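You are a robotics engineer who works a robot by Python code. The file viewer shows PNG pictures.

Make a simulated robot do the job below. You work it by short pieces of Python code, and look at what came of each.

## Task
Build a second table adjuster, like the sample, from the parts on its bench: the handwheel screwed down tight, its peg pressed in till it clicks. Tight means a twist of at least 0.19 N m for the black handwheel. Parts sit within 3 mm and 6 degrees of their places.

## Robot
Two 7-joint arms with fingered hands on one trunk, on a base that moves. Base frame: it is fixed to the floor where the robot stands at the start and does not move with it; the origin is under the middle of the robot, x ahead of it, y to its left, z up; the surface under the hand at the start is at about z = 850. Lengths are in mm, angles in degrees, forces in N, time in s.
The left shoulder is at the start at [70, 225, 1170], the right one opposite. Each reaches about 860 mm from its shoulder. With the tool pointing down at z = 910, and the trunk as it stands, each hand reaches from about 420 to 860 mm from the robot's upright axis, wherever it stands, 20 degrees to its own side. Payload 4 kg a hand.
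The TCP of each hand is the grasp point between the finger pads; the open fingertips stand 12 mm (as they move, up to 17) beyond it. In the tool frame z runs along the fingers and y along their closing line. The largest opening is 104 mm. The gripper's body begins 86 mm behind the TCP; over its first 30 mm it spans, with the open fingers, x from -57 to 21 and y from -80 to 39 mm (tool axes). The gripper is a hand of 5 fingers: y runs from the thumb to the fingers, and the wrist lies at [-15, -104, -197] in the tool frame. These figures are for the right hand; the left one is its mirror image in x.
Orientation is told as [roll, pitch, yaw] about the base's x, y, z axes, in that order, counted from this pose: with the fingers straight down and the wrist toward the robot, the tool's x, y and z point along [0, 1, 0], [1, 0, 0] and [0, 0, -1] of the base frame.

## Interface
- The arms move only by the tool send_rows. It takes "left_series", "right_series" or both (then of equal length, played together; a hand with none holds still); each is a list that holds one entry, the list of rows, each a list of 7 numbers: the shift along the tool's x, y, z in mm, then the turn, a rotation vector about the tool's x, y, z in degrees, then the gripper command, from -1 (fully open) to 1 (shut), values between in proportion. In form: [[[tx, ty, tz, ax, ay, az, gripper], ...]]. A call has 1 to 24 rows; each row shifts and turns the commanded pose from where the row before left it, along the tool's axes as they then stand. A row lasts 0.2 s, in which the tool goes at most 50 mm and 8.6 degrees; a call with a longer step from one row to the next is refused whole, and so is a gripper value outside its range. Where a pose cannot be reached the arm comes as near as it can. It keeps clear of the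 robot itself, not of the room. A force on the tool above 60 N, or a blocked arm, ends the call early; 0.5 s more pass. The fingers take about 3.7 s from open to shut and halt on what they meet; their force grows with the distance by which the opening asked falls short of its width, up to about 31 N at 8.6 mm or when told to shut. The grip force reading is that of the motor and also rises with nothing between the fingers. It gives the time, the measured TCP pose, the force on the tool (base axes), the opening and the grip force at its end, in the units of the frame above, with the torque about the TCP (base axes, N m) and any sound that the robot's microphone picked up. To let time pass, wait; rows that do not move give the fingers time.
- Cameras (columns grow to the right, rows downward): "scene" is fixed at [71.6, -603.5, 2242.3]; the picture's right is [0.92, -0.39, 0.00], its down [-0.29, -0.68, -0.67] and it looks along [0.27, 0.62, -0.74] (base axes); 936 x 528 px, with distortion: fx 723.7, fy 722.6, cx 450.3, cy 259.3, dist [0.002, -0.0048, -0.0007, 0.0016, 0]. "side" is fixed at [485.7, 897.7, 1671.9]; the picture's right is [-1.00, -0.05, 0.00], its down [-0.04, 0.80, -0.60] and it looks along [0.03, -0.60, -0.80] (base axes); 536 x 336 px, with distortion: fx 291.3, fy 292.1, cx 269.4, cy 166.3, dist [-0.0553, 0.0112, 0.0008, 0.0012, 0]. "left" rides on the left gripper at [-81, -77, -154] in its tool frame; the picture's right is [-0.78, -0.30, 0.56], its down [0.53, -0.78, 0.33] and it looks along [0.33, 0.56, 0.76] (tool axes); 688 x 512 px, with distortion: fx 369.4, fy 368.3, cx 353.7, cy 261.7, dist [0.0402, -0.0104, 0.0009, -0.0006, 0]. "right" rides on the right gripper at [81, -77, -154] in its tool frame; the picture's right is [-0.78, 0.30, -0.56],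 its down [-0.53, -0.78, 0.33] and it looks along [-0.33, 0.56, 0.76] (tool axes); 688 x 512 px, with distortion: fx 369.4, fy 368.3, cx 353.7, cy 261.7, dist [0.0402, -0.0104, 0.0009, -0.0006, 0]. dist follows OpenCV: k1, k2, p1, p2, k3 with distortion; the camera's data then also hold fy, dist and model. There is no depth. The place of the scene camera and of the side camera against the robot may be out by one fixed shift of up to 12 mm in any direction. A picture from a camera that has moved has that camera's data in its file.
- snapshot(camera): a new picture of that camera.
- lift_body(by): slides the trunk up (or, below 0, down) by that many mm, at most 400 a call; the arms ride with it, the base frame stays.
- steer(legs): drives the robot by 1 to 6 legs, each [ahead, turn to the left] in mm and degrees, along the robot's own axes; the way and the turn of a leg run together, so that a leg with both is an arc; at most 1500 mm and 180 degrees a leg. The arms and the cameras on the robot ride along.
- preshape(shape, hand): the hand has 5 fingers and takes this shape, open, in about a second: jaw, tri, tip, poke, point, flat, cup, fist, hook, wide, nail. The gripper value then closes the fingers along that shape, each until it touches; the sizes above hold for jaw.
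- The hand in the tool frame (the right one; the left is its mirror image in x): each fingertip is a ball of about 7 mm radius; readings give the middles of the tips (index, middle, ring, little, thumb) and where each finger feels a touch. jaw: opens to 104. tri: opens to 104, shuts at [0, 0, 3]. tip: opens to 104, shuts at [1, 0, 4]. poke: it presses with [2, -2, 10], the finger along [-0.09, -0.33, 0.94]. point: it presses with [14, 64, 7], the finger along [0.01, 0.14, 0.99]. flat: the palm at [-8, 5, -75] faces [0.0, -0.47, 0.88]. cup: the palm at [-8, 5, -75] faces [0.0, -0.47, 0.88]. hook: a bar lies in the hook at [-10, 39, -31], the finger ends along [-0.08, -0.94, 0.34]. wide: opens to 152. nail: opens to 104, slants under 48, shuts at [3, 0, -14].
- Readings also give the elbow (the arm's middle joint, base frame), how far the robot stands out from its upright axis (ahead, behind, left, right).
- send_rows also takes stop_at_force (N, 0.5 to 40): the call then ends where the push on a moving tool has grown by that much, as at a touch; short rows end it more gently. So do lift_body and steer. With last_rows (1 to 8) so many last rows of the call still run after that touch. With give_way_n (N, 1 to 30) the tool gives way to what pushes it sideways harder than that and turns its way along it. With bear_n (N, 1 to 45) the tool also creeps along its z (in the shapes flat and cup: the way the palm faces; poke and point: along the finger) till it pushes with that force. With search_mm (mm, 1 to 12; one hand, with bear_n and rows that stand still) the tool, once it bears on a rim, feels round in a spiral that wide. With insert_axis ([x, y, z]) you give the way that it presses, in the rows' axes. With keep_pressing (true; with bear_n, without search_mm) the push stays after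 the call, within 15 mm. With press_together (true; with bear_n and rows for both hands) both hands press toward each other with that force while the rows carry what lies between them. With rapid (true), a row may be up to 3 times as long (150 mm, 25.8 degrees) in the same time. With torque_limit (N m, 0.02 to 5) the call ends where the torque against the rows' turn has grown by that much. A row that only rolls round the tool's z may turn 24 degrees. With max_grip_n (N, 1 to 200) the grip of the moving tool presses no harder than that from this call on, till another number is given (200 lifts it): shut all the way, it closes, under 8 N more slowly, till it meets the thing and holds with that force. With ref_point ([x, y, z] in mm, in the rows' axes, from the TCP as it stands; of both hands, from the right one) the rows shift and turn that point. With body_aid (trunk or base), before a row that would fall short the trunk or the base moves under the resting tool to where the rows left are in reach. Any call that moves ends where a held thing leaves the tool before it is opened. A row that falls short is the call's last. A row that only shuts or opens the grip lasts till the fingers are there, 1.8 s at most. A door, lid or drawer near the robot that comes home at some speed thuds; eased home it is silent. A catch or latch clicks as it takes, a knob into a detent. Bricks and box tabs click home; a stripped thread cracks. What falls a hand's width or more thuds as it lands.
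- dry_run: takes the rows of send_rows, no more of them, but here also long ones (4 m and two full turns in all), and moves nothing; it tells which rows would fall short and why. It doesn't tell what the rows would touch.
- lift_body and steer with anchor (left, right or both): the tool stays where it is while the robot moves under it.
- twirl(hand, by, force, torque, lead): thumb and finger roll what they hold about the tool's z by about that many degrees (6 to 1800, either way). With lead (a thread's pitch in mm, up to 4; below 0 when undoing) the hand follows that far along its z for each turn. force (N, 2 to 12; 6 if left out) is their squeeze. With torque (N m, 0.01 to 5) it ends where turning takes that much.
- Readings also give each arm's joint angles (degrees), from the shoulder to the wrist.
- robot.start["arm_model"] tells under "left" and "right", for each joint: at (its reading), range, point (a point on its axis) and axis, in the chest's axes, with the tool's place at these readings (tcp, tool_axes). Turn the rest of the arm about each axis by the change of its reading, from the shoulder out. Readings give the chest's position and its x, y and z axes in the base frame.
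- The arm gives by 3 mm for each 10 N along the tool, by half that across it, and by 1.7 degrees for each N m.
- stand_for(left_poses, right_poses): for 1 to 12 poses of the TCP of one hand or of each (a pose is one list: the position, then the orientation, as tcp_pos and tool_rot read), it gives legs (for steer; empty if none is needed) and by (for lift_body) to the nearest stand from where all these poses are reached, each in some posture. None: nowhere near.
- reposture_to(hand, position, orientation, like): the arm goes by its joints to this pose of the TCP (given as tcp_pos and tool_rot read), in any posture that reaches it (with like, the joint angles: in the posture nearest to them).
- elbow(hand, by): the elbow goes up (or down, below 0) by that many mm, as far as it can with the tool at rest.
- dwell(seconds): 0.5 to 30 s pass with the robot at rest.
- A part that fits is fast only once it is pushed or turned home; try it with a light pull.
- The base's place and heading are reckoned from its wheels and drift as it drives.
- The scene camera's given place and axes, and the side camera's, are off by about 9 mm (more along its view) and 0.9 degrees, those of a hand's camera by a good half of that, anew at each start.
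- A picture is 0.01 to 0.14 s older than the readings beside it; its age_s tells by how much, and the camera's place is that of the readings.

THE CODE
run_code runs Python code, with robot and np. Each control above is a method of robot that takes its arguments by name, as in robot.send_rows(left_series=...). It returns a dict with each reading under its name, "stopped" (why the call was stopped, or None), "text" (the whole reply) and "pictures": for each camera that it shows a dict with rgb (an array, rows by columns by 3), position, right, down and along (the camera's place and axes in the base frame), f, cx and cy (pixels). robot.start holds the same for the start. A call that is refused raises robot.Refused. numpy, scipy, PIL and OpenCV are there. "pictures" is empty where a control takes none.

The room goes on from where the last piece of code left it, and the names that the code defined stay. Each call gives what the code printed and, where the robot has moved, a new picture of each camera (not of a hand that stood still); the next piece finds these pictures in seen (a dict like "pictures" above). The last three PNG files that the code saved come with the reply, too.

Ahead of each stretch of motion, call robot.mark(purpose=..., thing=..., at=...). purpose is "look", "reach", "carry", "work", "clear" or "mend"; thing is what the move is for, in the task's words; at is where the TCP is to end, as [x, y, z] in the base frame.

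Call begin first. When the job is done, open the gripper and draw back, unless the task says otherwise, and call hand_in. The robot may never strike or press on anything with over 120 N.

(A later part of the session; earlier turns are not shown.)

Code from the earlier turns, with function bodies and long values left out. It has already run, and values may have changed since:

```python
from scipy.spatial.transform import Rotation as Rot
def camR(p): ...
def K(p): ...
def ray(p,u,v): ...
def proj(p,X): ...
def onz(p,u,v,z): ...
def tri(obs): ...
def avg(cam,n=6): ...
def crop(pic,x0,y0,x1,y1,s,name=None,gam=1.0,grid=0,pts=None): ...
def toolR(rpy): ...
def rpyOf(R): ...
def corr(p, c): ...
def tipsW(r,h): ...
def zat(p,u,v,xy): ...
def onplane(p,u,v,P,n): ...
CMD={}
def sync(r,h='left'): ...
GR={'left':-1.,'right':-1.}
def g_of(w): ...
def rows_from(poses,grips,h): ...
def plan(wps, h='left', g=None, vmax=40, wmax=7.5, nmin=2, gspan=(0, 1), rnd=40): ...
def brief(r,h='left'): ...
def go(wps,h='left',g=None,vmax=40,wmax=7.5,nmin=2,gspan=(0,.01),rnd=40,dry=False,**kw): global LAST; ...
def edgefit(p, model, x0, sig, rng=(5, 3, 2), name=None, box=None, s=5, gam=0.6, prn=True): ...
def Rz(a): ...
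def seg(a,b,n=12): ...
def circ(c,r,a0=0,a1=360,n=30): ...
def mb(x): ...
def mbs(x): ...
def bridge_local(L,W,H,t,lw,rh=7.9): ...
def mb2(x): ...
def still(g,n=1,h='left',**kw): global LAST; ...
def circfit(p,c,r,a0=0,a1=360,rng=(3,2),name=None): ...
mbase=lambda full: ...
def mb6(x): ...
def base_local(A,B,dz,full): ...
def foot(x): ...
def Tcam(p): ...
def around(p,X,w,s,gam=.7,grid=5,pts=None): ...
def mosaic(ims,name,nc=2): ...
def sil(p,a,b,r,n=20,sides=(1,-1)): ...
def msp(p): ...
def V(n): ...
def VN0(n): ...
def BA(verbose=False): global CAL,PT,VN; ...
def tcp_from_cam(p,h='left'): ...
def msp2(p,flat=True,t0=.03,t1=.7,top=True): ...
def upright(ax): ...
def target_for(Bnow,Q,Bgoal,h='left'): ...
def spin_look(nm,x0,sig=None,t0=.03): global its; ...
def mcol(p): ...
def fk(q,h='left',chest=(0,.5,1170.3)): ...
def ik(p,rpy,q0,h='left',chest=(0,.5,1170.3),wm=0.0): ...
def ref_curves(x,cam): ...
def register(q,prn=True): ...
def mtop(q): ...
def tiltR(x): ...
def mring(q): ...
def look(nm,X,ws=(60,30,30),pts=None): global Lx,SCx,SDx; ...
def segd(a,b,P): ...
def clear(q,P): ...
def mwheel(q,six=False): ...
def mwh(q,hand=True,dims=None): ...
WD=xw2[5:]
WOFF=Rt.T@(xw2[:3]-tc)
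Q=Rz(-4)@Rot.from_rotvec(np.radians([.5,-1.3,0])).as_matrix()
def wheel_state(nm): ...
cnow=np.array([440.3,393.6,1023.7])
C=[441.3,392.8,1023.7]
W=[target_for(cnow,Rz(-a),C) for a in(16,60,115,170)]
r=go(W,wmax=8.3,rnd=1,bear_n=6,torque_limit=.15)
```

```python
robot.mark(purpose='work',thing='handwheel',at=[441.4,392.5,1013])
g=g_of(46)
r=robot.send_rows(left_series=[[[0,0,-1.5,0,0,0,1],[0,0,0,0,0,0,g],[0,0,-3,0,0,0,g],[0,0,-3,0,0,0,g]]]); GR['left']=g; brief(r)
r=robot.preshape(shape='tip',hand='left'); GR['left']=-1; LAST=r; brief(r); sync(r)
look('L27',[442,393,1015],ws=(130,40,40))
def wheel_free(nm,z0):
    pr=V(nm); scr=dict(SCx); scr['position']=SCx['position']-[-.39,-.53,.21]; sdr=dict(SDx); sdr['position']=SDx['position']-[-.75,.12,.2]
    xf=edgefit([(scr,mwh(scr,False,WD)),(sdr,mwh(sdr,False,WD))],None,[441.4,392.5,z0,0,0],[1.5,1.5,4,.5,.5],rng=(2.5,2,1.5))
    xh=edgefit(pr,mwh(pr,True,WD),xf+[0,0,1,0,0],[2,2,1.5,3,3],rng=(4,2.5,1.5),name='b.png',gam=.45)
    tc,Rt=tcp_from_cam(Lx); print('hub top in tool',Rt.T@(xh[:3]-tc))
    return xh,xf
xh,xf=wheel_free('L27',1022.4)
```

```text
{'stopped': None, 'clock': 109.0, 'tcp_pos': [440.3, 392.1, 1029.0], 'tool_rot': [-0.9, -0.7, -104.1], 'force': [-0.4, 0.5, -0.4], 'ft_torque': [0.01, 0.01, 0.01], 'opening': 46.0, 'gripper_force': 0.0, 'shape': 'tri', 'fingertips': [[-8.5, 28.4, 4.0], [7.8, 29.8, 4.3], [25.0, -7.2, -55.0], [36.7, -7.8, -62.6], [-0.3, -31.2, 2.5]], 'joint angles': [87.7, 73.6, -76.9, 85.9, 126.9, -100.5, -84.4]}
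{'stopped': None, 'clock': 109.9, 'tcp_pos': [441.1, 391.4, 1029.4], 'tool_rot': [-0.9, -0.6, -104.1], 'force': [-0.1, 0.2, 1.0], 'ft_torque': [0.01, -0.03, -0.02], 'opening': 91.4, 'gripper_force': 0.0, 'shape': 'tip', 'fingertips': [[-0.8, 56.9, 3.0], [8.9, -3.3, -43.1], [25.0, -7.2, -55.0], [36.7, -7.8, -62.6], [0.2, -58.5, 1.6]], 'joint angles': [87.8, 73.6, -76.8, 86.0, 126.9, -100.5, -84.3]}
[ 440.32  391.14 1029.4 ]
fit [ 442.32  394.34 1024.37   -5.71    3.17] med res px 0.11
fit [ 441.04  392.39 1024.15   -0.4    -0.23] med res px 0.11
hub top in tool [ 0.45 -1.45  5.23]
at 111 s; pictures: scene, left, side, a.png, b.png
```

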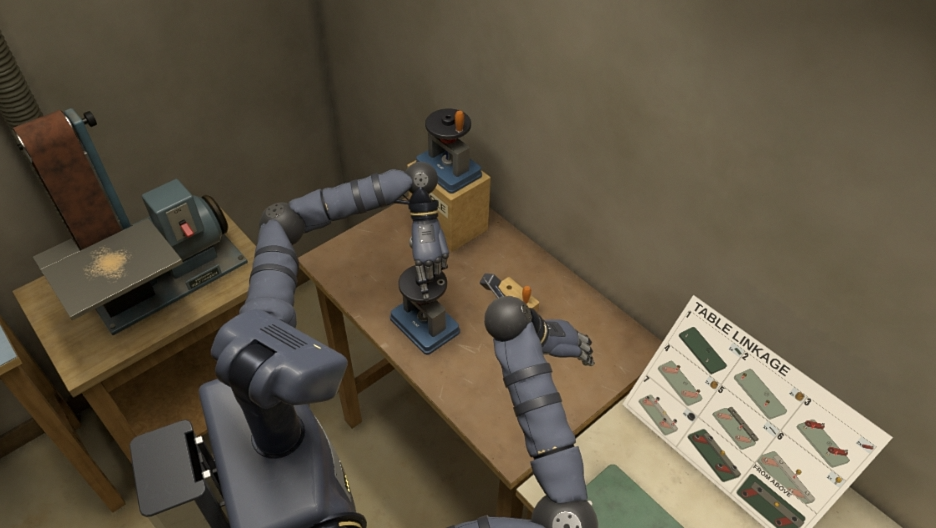

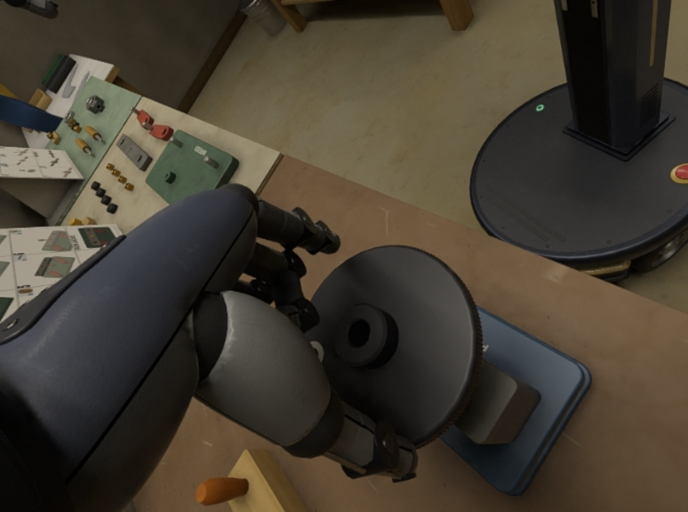

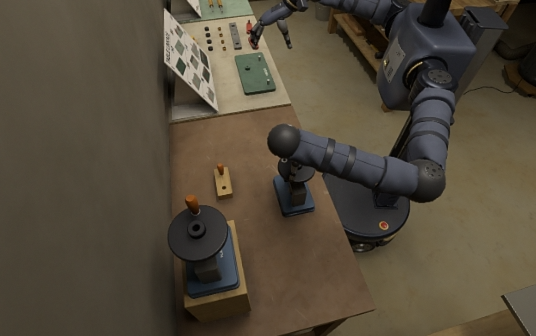

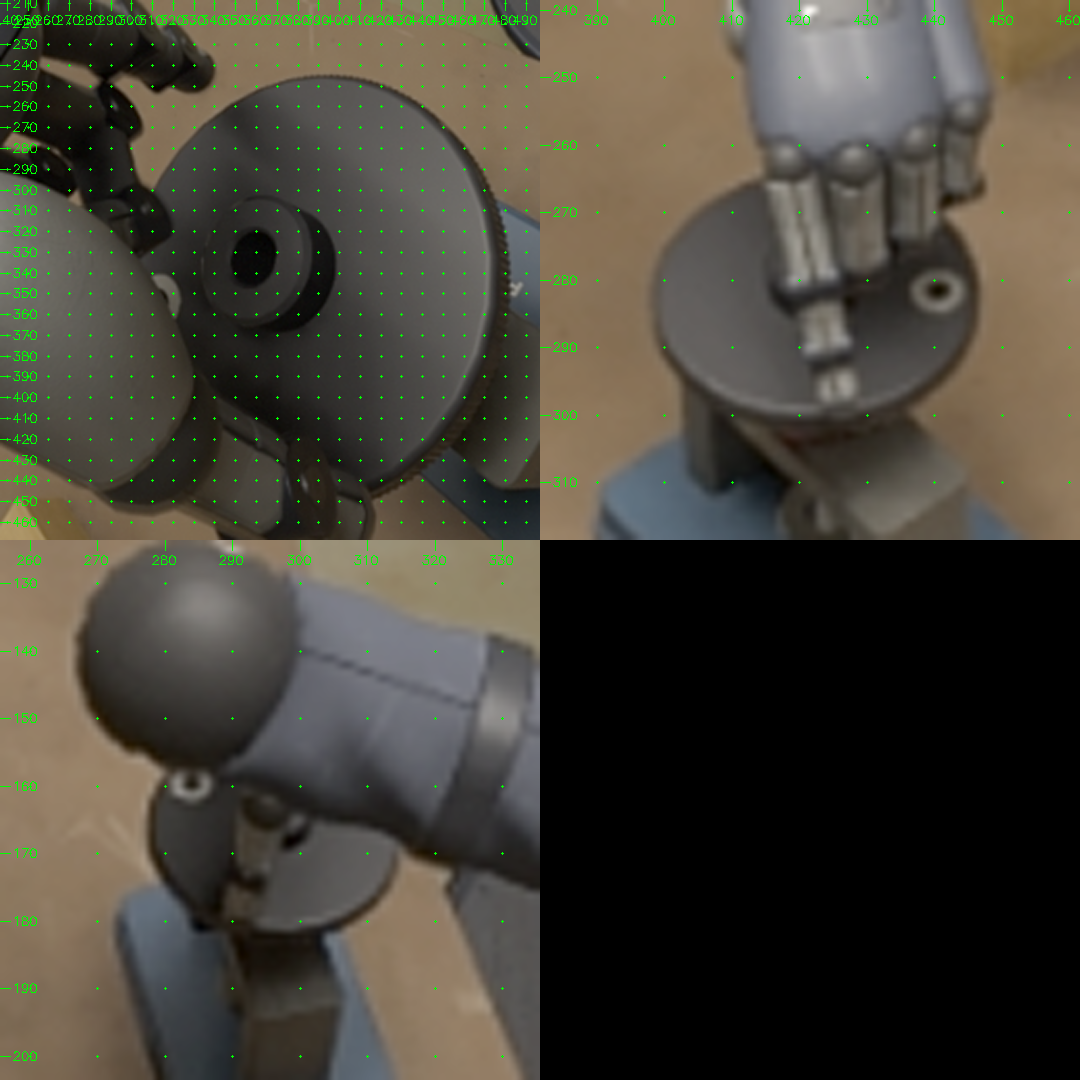

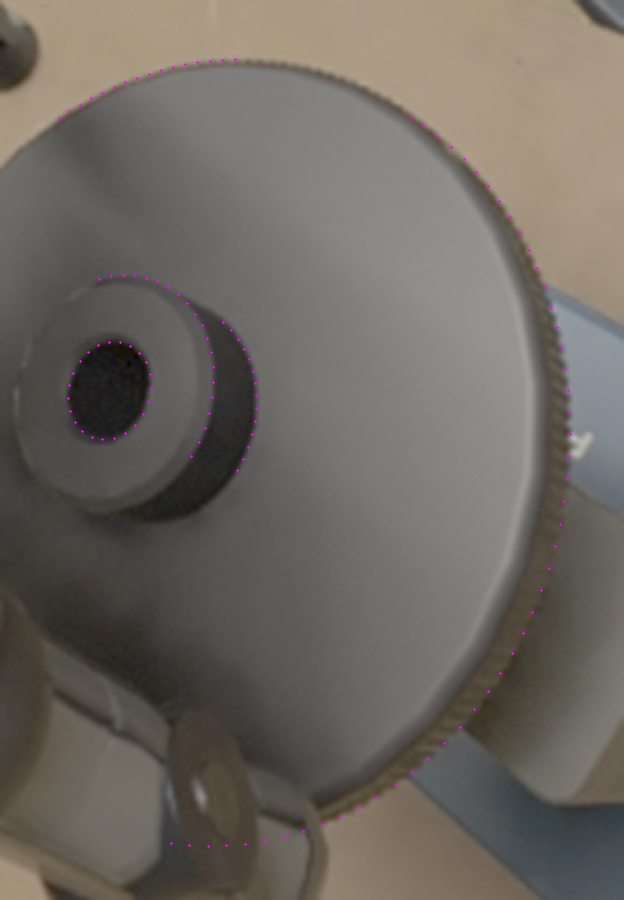

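```python
SC27=SCx; SD27=SDx
p,R=CMD['left']
r=go([(p+R@[.9,-1.4,4.2],(-.2,-.1,-104.1))],g=g_of(42),nmin=5)
def extra(r): print([l for l in r['text'].split('\n') if not l.startswith(('left_','right_','trunk','robot x','stands','chest a'))])
r=robot.twirl(hand='left',by=360,force=8,torque=.15,lead=2); LAST=r; brief(r); extra(r)
look('L28',[442,393,1015],ws=(130,40,40)); xh,xf=wheel_free('L28',1020.5)
```

```text
{'stopped': None, 'clock': 114.7, 'tcp_pos': [442.5, 394.0, 1025.9], 'tool_rot': [-0.1, 0.3, -104.2], 'force': [-0.8, -1.1, -1.5], 'ft_torque': [-0.02, 0.01, 0.03], 'opening': 37.9, 'gripper_force': 0.1, 'shape': 'tip', 'fingertips': [[-1.1, 22.5, 3.2], [9.0, -4.8, -47.8], [25.7, -7.2, -56.5], [37.8, -7.8, -62.5], [-0.9, -26.6, 2.2]], 'touch': [[-0.7, 17.1, 2.2], None, None, None, None], 'joint angles': [87.4, 73.9, -76.8, 86.4, 125.9, -99.7, -84.9]}
{'stopped': None, 'clock': 139.6, 'tcp_pos': [442.5, 394.7, 1022.9], 'tool_rot': [-0.1, 0.3, -104.2], 'force': [-0.5, 0.5, 0.0], 'mean force': [-0.35, -0.43, 0.2], 'ft_torque': [-0.03, -0.01, 0.01], 'opening': 35.2, 'gripper_force': 0.1, 'shape': 'tip', 'fingertips': [[-0.1, 25.1, 4.4], [9.2, -2.8, -51.7], [24.7, -5.8, -59.4], [36.1, -7.6, -65.8], [0.8, -25.1, 1.9]], 'joint angles': [87.0, 73.8, -76.8, 86.3, 125.8, -99.4, -85.3]}
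['clock: 139.6', 'chest position: [-0.0, 0.4, 1167.7]', 'fingers rolled: 358.0', 'strokes: 11']
[ 441.74  395.43 1021.32]
fit [ 442.44  394.65 1021.74   -5.61    3.31] med res px 0.12
fit [ 440.33  394.6  1020.72   -0.89   -0.04] med res px 0.09
hub top in tool [-1.16  1.16  0.6 ]
at 140 s; pictures: scene, left, side, a.png, b.png
```

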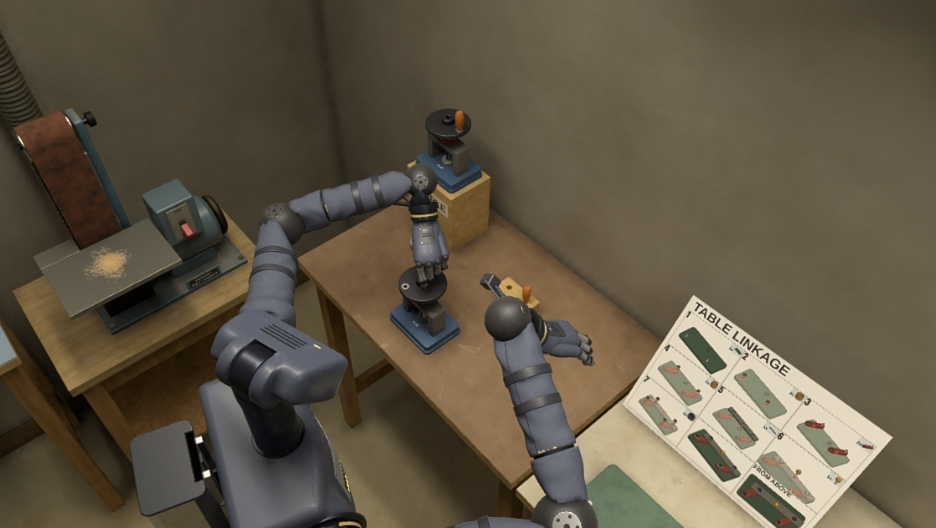

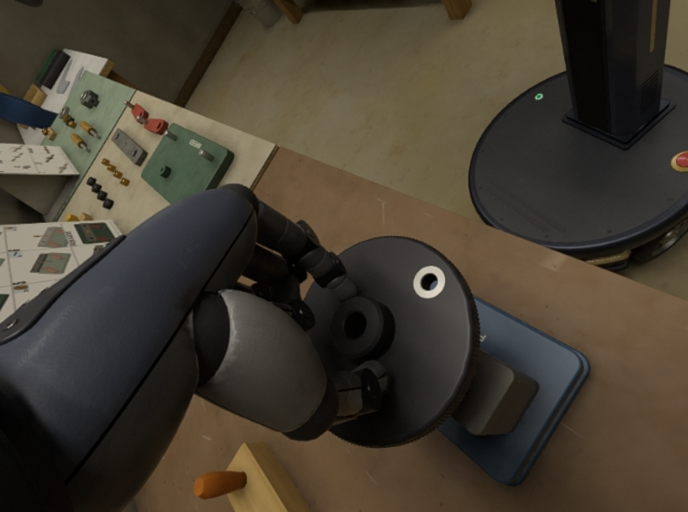

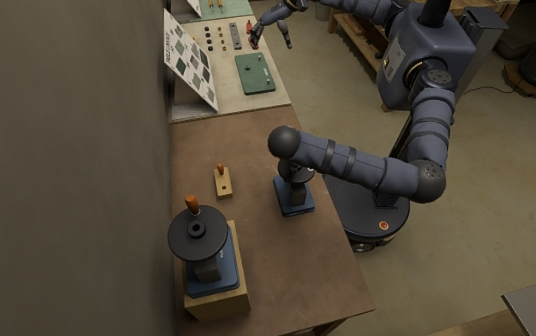

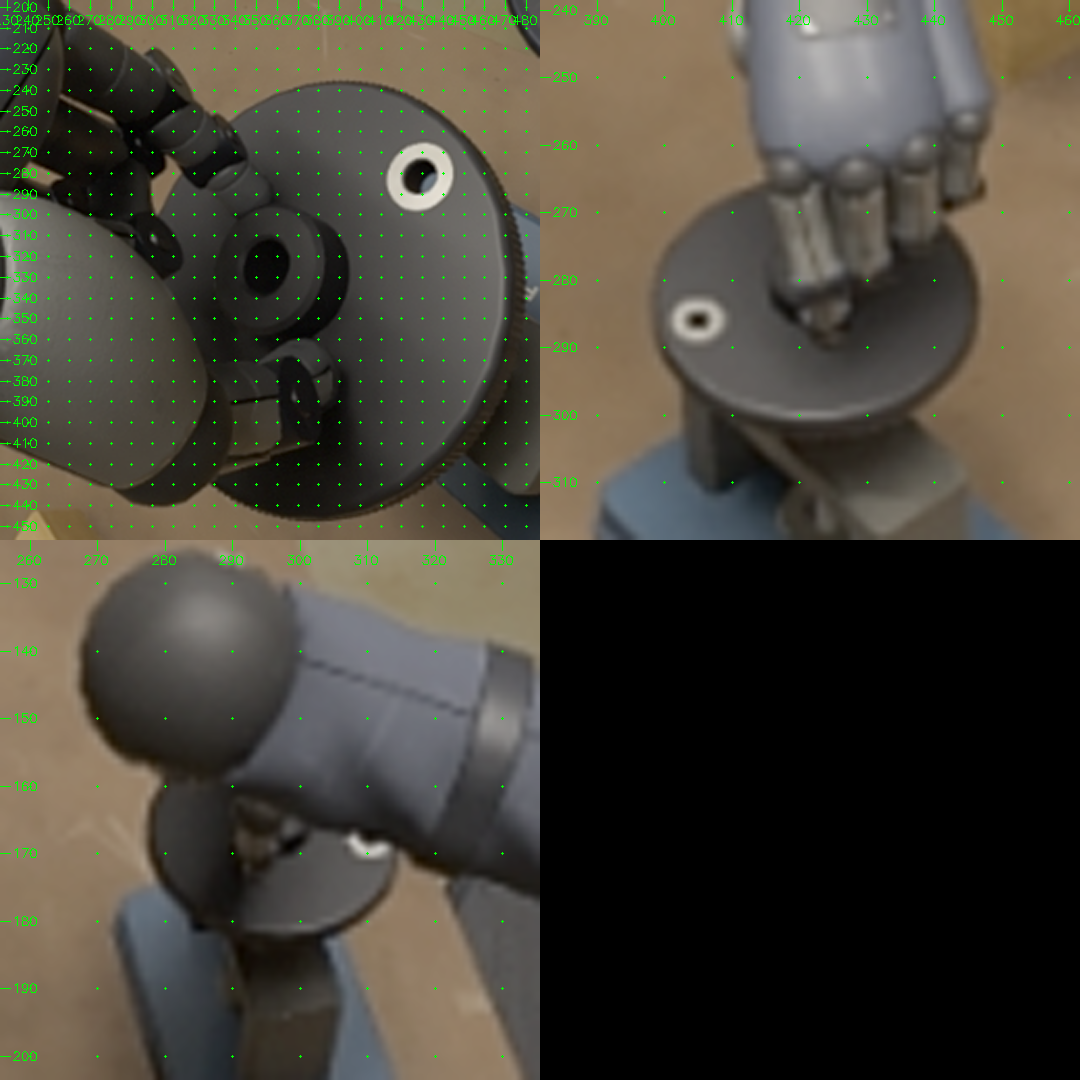

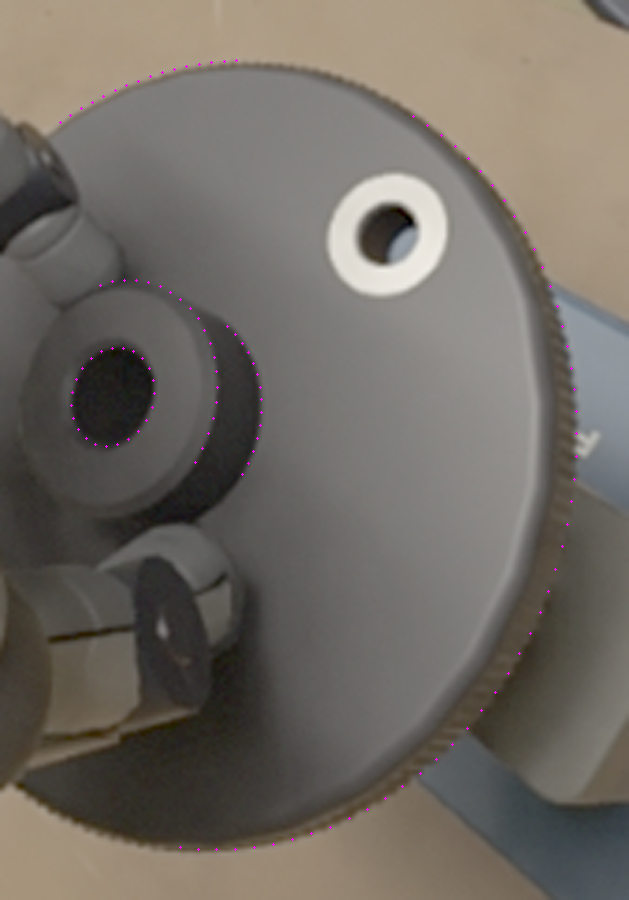

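```python
r=robot.twirl(hand='left',by=700,force=8,torque=.15,lead=2.5); LAST=r; brief(r); extra(r)
look('L29',[442,393,1010],ws=(130,40,40)); xh,xf=wheel_free('L29',1015.5)
```

```text
{'stopped': None, 'clock': 179.9, 'tcp_pos': [442.6, 396.0, 1018.4], 'tool_rot': [-0.1, 0.3, -104.2], 'force': [0.3, 0.8, -0.8], 'mean force': [-0.5, -0.71, 0.17], 'ft_torque': [0.02, -0.03, 0.02], 'opening': 34.7, 'gripper_force': 0.0, 'shape': 'tip', 'fingertips': [[-0.4, 24.6, 3.8], [8.3, -3.3, -51.0], [24.7, -5.8, -59.4], [37.3, -7.0, -65.3], [0.3, -24.9, 2.9]], 'joint angles': [86.5, 74.0, -76.9, 86.4, 125.6, -98.9, -85.7]}
['clock: 179.9', 'chest position: [-0.0, 0.4, 1167.7]', 'fingers rolled: 700.0', 'strokes: 19']
[ 442.06  395.41 1016.79]
fit [ 442.12  394.3  1016.78   -5.41    2.83] med res px 0.17
fit [ 440.73  394.46 1015.53   -1.08   -0.12] med res px 0.12
hub top in tool [-1.05  1.26  1.25]
at 180 s; pictures: scene, left, side, a.png, b.png
```

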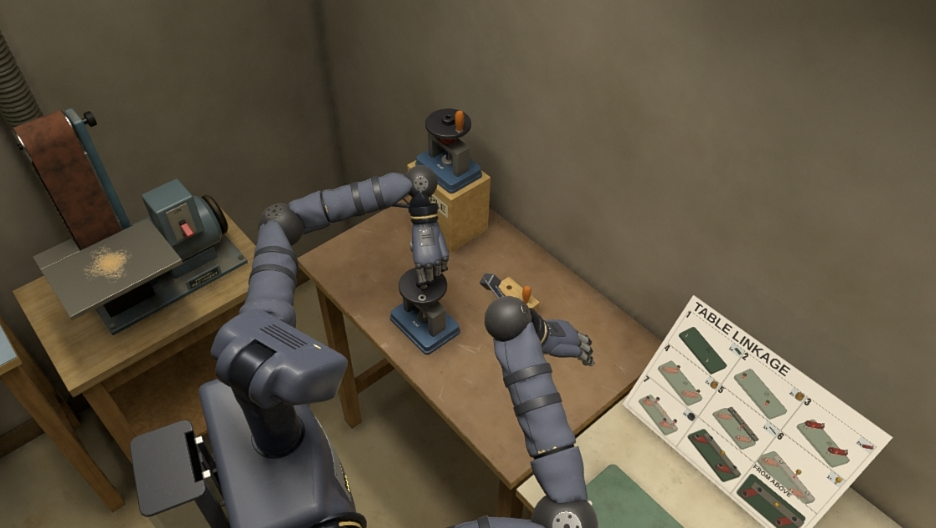

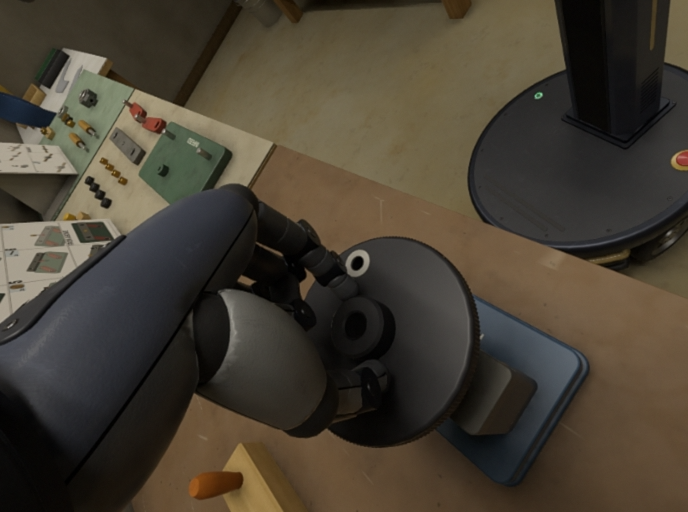

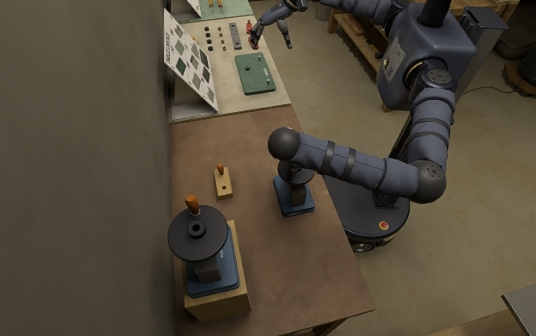

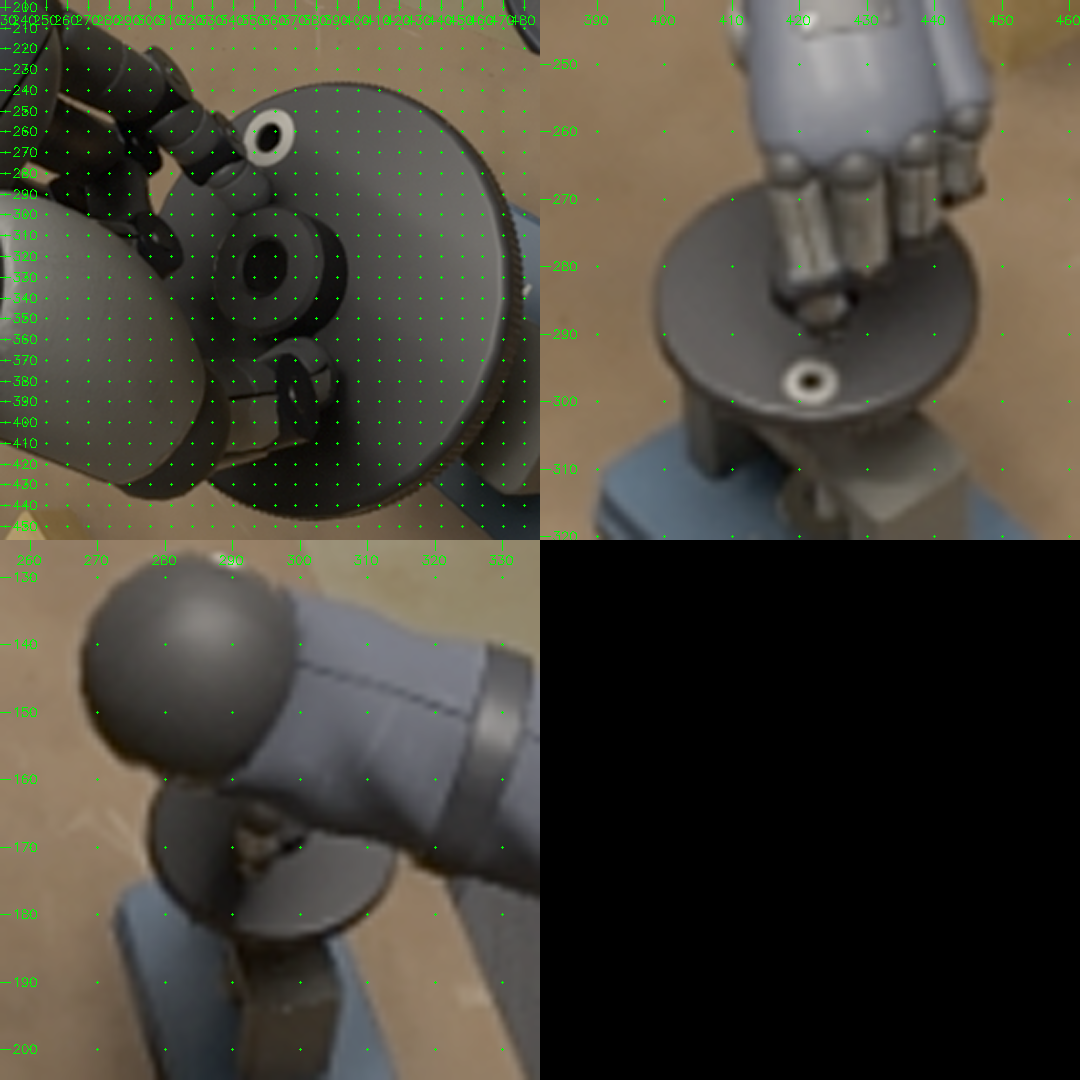

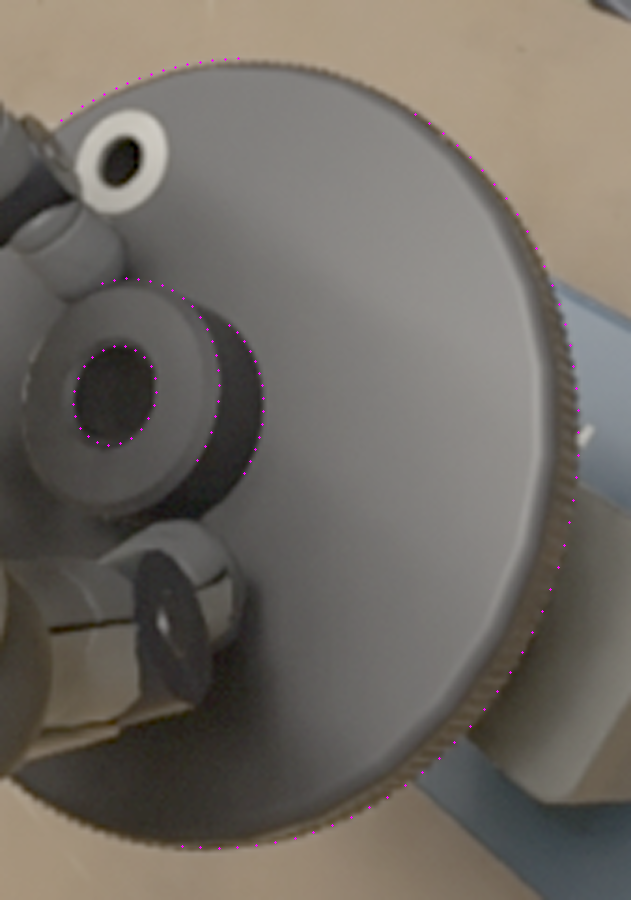

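```python
r=robot.twirl(hand='left',by=700,force=8,torque=.14,lead=2.6); LAST=r; brief(r); extra(r)
look('L30',[442,393,1010],ws=(130,40,40)); xh,xf=wheel_free('L30',r['left_tcp_pos'][2]-3)
```

```text
{'stopped': 'the twist at the wrist rose to the torque asked for', 'clock': 217.2, 'tcp_pos': [443.7, 394.3, 1016.2], 'tool_rot': [0.3, -0.6, -132.9], 'force': [-0.1, -0.2, 0.1], 'mean force': [-0.15, -0.39, 0.77], 'ft_torque': [0.04, 0.04, -0.03], 'opening': 36.3, 'gripper_force': 0.0, 'shape': 'tip', 'fingertips': [[1.3, 27.1, 4.6], [8.5, -1.9, -59.4], [25.4, -4.0, -66.4], [37.4, -6.1, -70.1], [-2.2, -26.2, 3.3]], 'touch': [None, None, None, None, [-6.4, -29.9, 11.7]], 'joint angles': [85.2, 65.4, -75.0, 80.0, 122.5, -115.2, -107.6]}
['clock: 217.2', 'chest position: [-0.1, 0.4, 1167.7]', 'fingers rolled: 361.0', 'strokes: 13', 'stopped: the twist at the wrist rose to the torque asked for']
[ 443.15  393.57 1015.06]
fit [ 442.43  393.87 1015.95   -5.33    3.1 ] med res px 0.13
fit [ 441.77  393.23 1014.91   -0.78   -0.36] med res px 0.12
hub top in tool [-0.78  1.19  0.16]
at 217 s; pictures: scene, left, side, a.png, b.png
```

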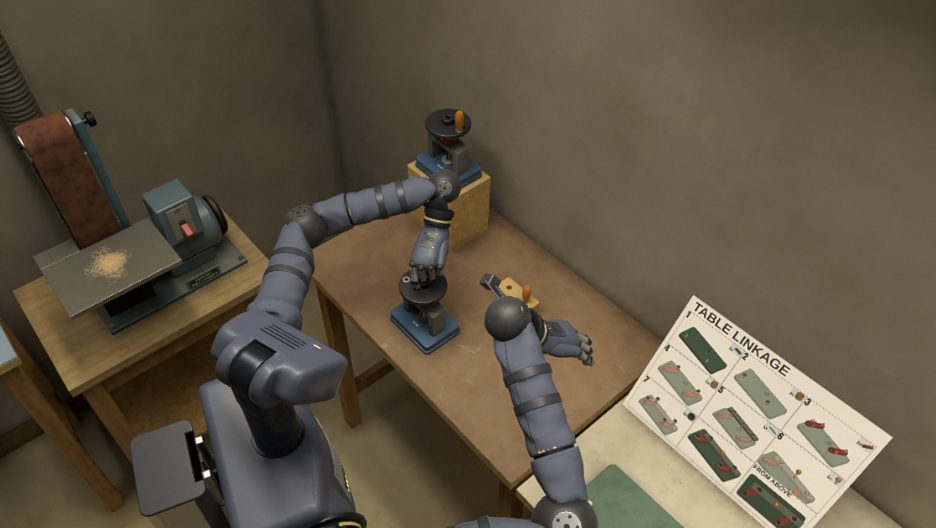

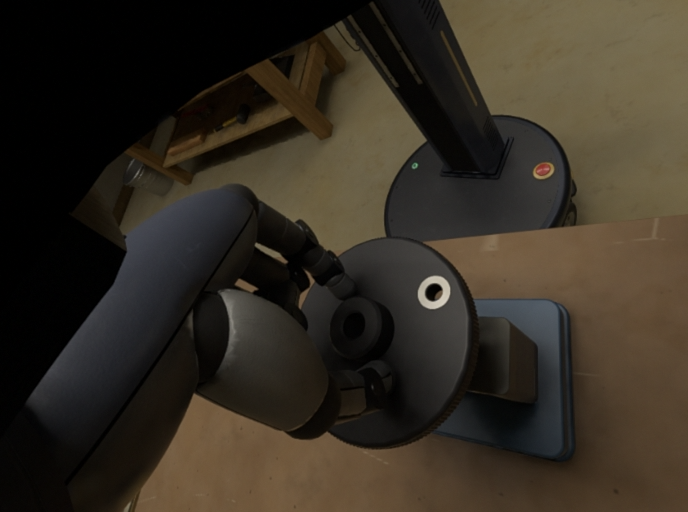

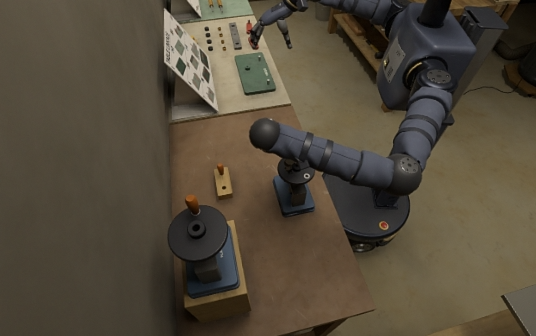

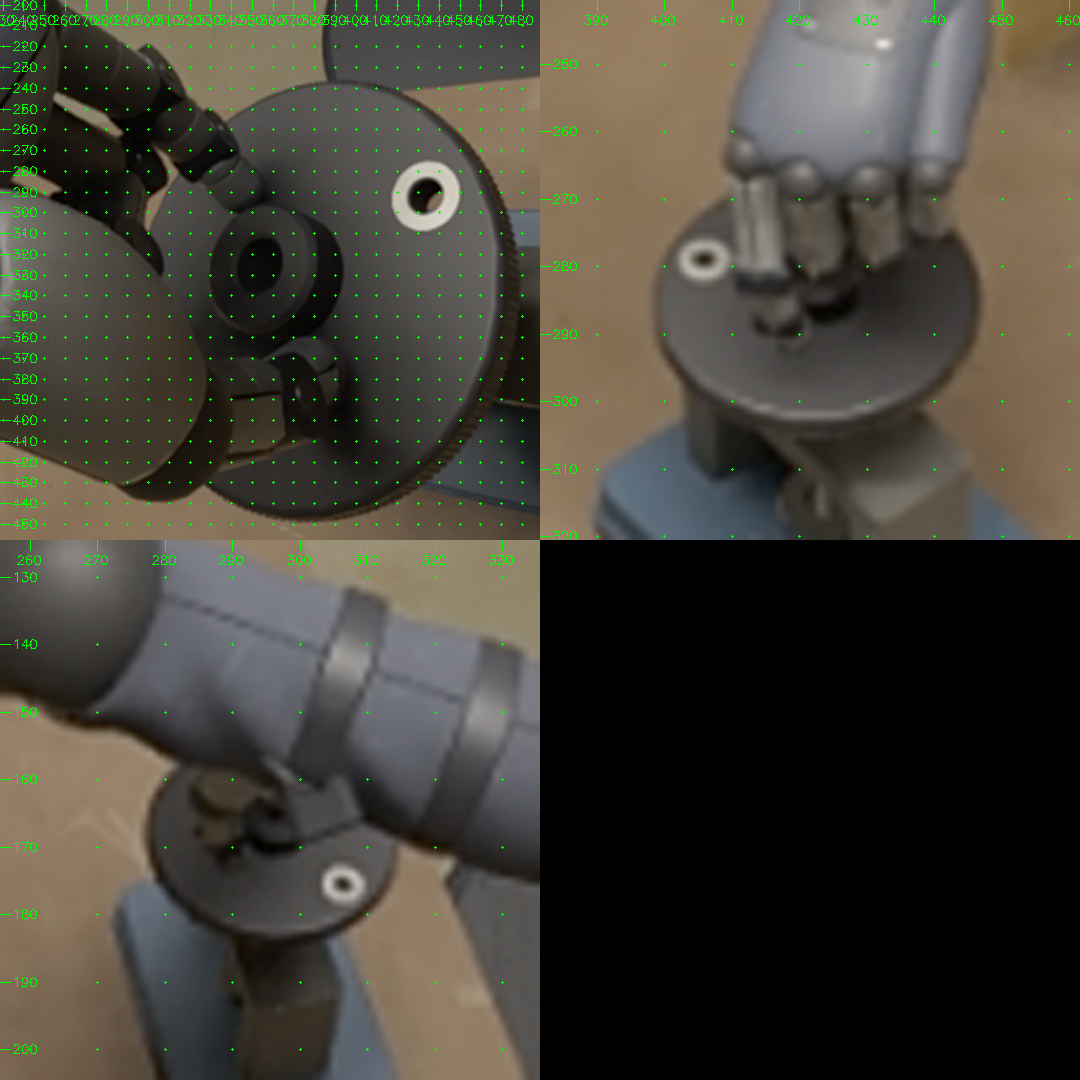

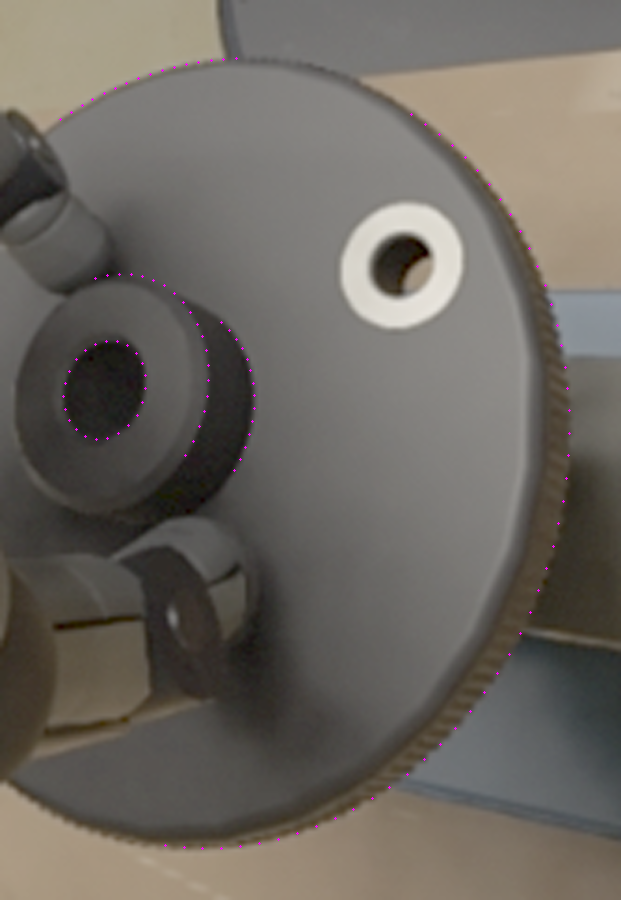

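```python
sync(r); GR['left']=g_of(38)
robot.mark(purpose='work',thing='handwheel',at=[442,393,1016])
p,R=CMD['left']
r=go([(p+[-1,-.5,6],(0,0,-122))],g=g_of(50),wmax=8.3)
r=robot.preshape(shape='tri',hand='left'); GR['left']=-1; brief(r)
r=go([((442.6,393.2,1022),(0,0,-35)),((442.6,393.0,1019),(0,0,-10))],g=g_of(46),wmax=8.3,rnd=10)
look('L31',[442,393,1010],ws=(130,40,40)); xh,xf=wheel_free('L31',1014)
def ftmean(n=12):
    T=[];F=[]
    for i in range(n):
        s=robot.snapshot(camera='side')
        if 'left_ft_torque' not in s: print(s.keys()); return
        T.append(s['left_ft_torque']);F.append(s['left_force'])
    print('F',np.mean(F,0),'T',np.mean(T,0).round(3).tolist(),'sd',np.std(T,0).round(3).tolist()); return np.mean(T,0)
T0=ftmean()
```

```text
{'stopped': None, 'clock': 218.4, 'tcp_pos': [442.2, 393.7, 1023.1], 'tool_rot': [0.1, -0.3, -121.9], 'force': [0.2, 0.2, 0.1], 'ft_torque': [-0.01, 0.0, 0.01], 'opening': 50.4, 'gripper_force': 0.0, 'shape': 'tip', 'fingertips': [[0.0, 32.2, 3.3], [9.1, -3.6, -46.8], [24.6, -7.1, -56.6], [36.5, -7.8, -62.3], [0.1, -33.1, 2.5]], 'joint angles': [84.9, 68.4, -73.8, 82.2, 124.2, -110.0, -98.3]}
{'stopped': None, 'clock': 219.3, 'tcp_pos': [442.4, 393.5, 1022.9], 'tool_rot': [0.2, -0.3, -122.0], 'force': [-0.6, 0.7, 0.2], 'ft_torque': [0.03, 0.01, -0.03], 'opening': 96.6, 'gripper_force': 0.1, 'shape': 'tri', 'fingertips': [[-9.3, 58.3, 2.8], [8.6, 51.7, 5.0], [24.6, -7.1, -56.6], [35.8, -8.5, -61.4], [-0.7, -59.4, 2.0]], 'joint angles': [84.9, 68.4, -73.8, 82.2, 124.2, -110.0, -98.4]}
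{'stopped': None, 'clock': 223.0, 'tcp_pos': [442.9, 394.1, 1018.9], 'tool_rot': [0.0, 0.1, -10.0], 'force': [1.0, -0.1, 0.4], 'ft_torque': [0.01, 0.01, -0.02], 'opening': 45.4, 'gripper_force': 0.1, 'shape': 'tri', 'fingertips': [[-8.4, 29.9, 3.8], [9.4, 29.1, 4.1], [24.6, -7.1, -56.6], [36.3, -8.9, -62.1], [0.0, -30.8, 2.7]], 'joint angles': [77.3, 94.9, -68.2, 122.8, 83.5, -62.0, 20.7]}
[ 442.3   393.14 1018.64]
fit [ 442.78  393.24 1015.58   -6.41    4.11] med res px 0.2
fit [ 441.73  392.82 1015.38    0.37   -0.24] med res px 0.18
hub top in tool [-0.43 -0.52  3.25]
dict_keys(['stopped', 'text', 'taken', 'pictures'])
at 223 s; pictures: scene, left, side, a.png, b.png
```

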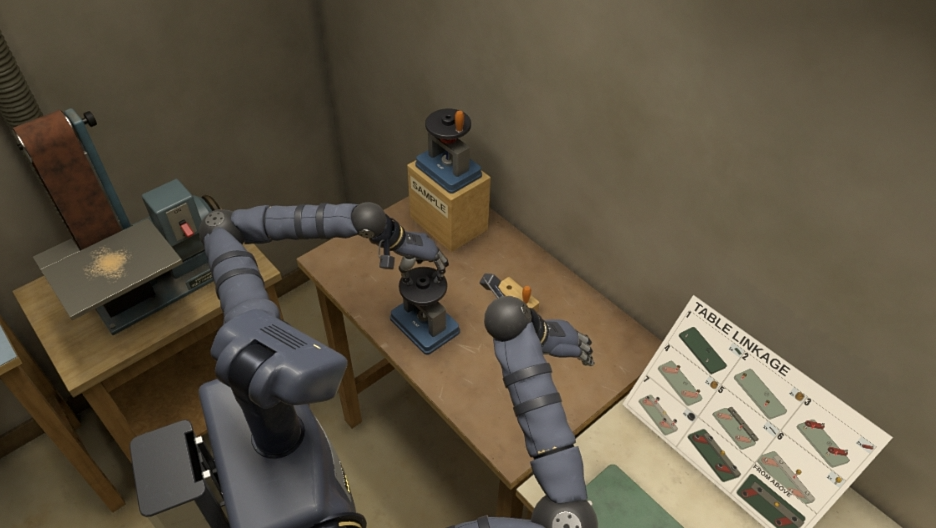

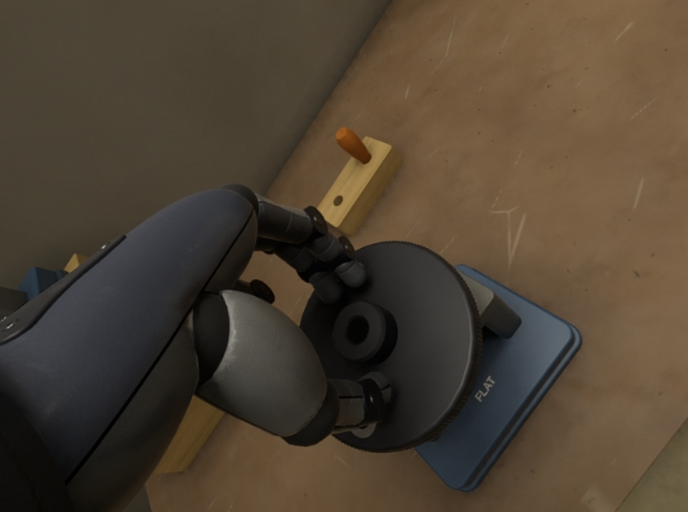

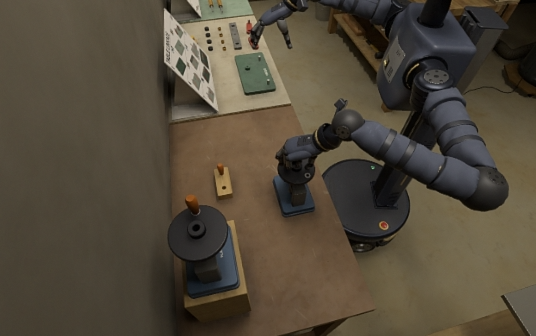

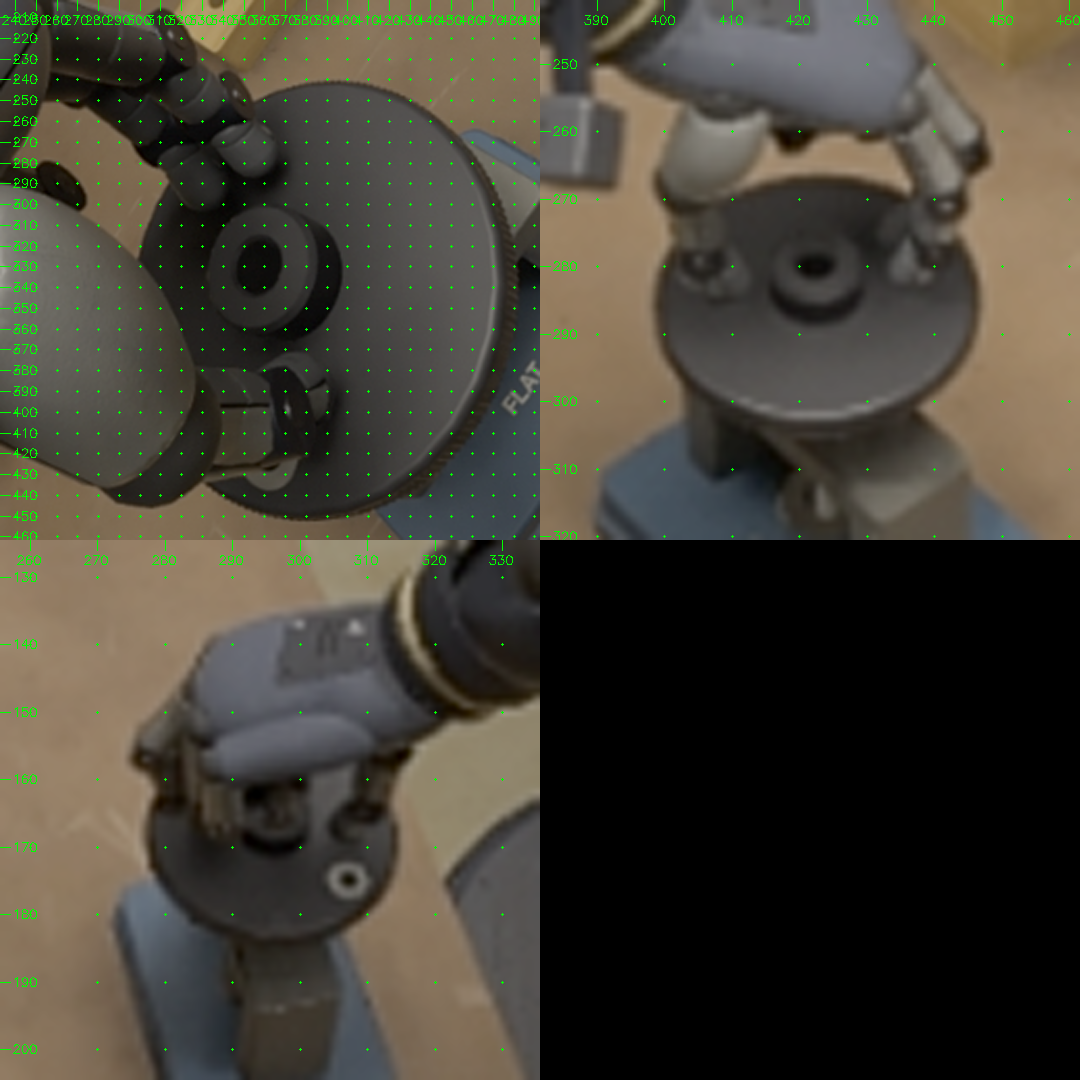

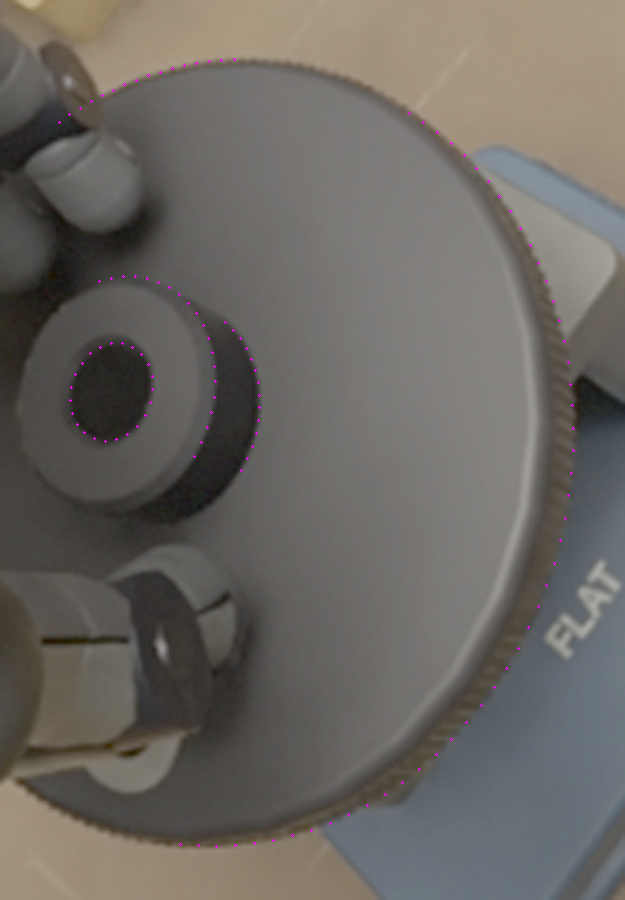

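```python
p,R=CMD['left']
r=go([(p+R@[-.4,.2,2.8],(0,0,-10))],g=g_of(38))
r=still(1,max_grip_n=30)
r=robot.send_rows(left_series=[[[0,0,0,0,0,2.0,1]]*24],torque_limit=.25); LAST=r; brief(r); extra(r)
def tq(n=3):
    T=[]
    for i in range(n):
        s=robot.dwell(seconds=.5); T.append(s['left_ft_torque'])
    print(np.array(T)[:,2],np.mean(T,0),s['left_mean force']); return s
r=tq(); LAST=r
look('L32',[442,393,1010],ws=(130,40,40))
```

```text
{'stopped': None, 'clock': 223.8, 'tcp_pos': [441.3, 392.3, 1016.7], 'tool_rot': [0.0, 0.1, -10.1], 'force': [0.3, -0.6, -0.3], 'ft_torque': [0.01, 0.0, 0.01], 'opening': 35.5, 'gripper_force': 0.1, 'shape': 'tri', 'fingertips': [[-8.7, 24.4, 3.2], [8.9, 24.4, 3.7], [24.6, -7.1, -56.6], [36.6, -8.5, -62.6], [0.3, -23.8, 2.1]], 'joint angles': [76.9, 95.0, -68.6, 122.9, 83.1, -61.5, 20.7]}
{'stopped': None, 'clock': 225.1, 'tcp_pos': [441.5, 391.9, 1016.8], 'tool_rot': [0.0, 0.0, -10.3], 'force': [-1.2, -0.1, 0.2], 'mean force': [-0.63, -0.07, 1.04], 'ft_torque': [-0.02, 0.0, -0.02], 'opening': 20.1, 'gripper_force': 29.9, 'shape': 'tri', 'fingertips': [[-10.1, 19.0, 3.8], [9.0, 17.5, 4.6], [25.0, -7.4, -58.7], [36.3, -7.3, -65.9], [0.7, -19.8, 3.3]], 'touch': [[-6.8, 15.3, 3.7], [8.6, 13.7, 2.7], None, None, [0.0, -16.2, 2.6]], 'joint angles': [77.0, 94.9, -68.5, 122.9, 83.2, -61.5, 20.7]}
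{'stopped': 'stopped in row 13 (left hand): the torque grew by the amount asked; the commanded pose is now the measured one', 'clock': 230.0, 'tcp_pos': [441.4, 392.2, 1016.6], 'tool_rot': [-0.2, -0.3, -33.7], 'force': [-0.2, 0.3, 1.6], 'ft_torque': [0.0, 0.0, 0.2], 'opening': 19.7, 'gripper_force': 29.5, 'shape': 'tri', 'fingertips': [[-9.1, 18.0, 3.6], [9.0, 17.9, 3.5], [25.1, -3.6, -65.6], [36.5, -6.2, -70.5], [1.0, -19.2, 2.7]], 'touch': [[-6.7, 14.5, 4.4], [6.9, 14.8, 5.2], None, None, [0.3, -14.8, 2.7]], 'joint angles': [76.2, 93.9, -68.4, 114.4, 102.9, -60.4, -14.5]}
['clock: 230.0', "left joints allow a turn about the tool's z of: [170.0, -100.0]", 'chest position: [-0.2, 0.4, 1167.7]', 'stopped in row 13 (left hand): the torque grew by the amount asked; the commanded pose is now the measured one']
[0.22 0.16 0.18] [-0.03  0.    0.19] [-1.08, 0.48, 0.23]
[ 441.7   393.11 1015.35]
at 231 s; pictures: scene, left, side, a.png
```

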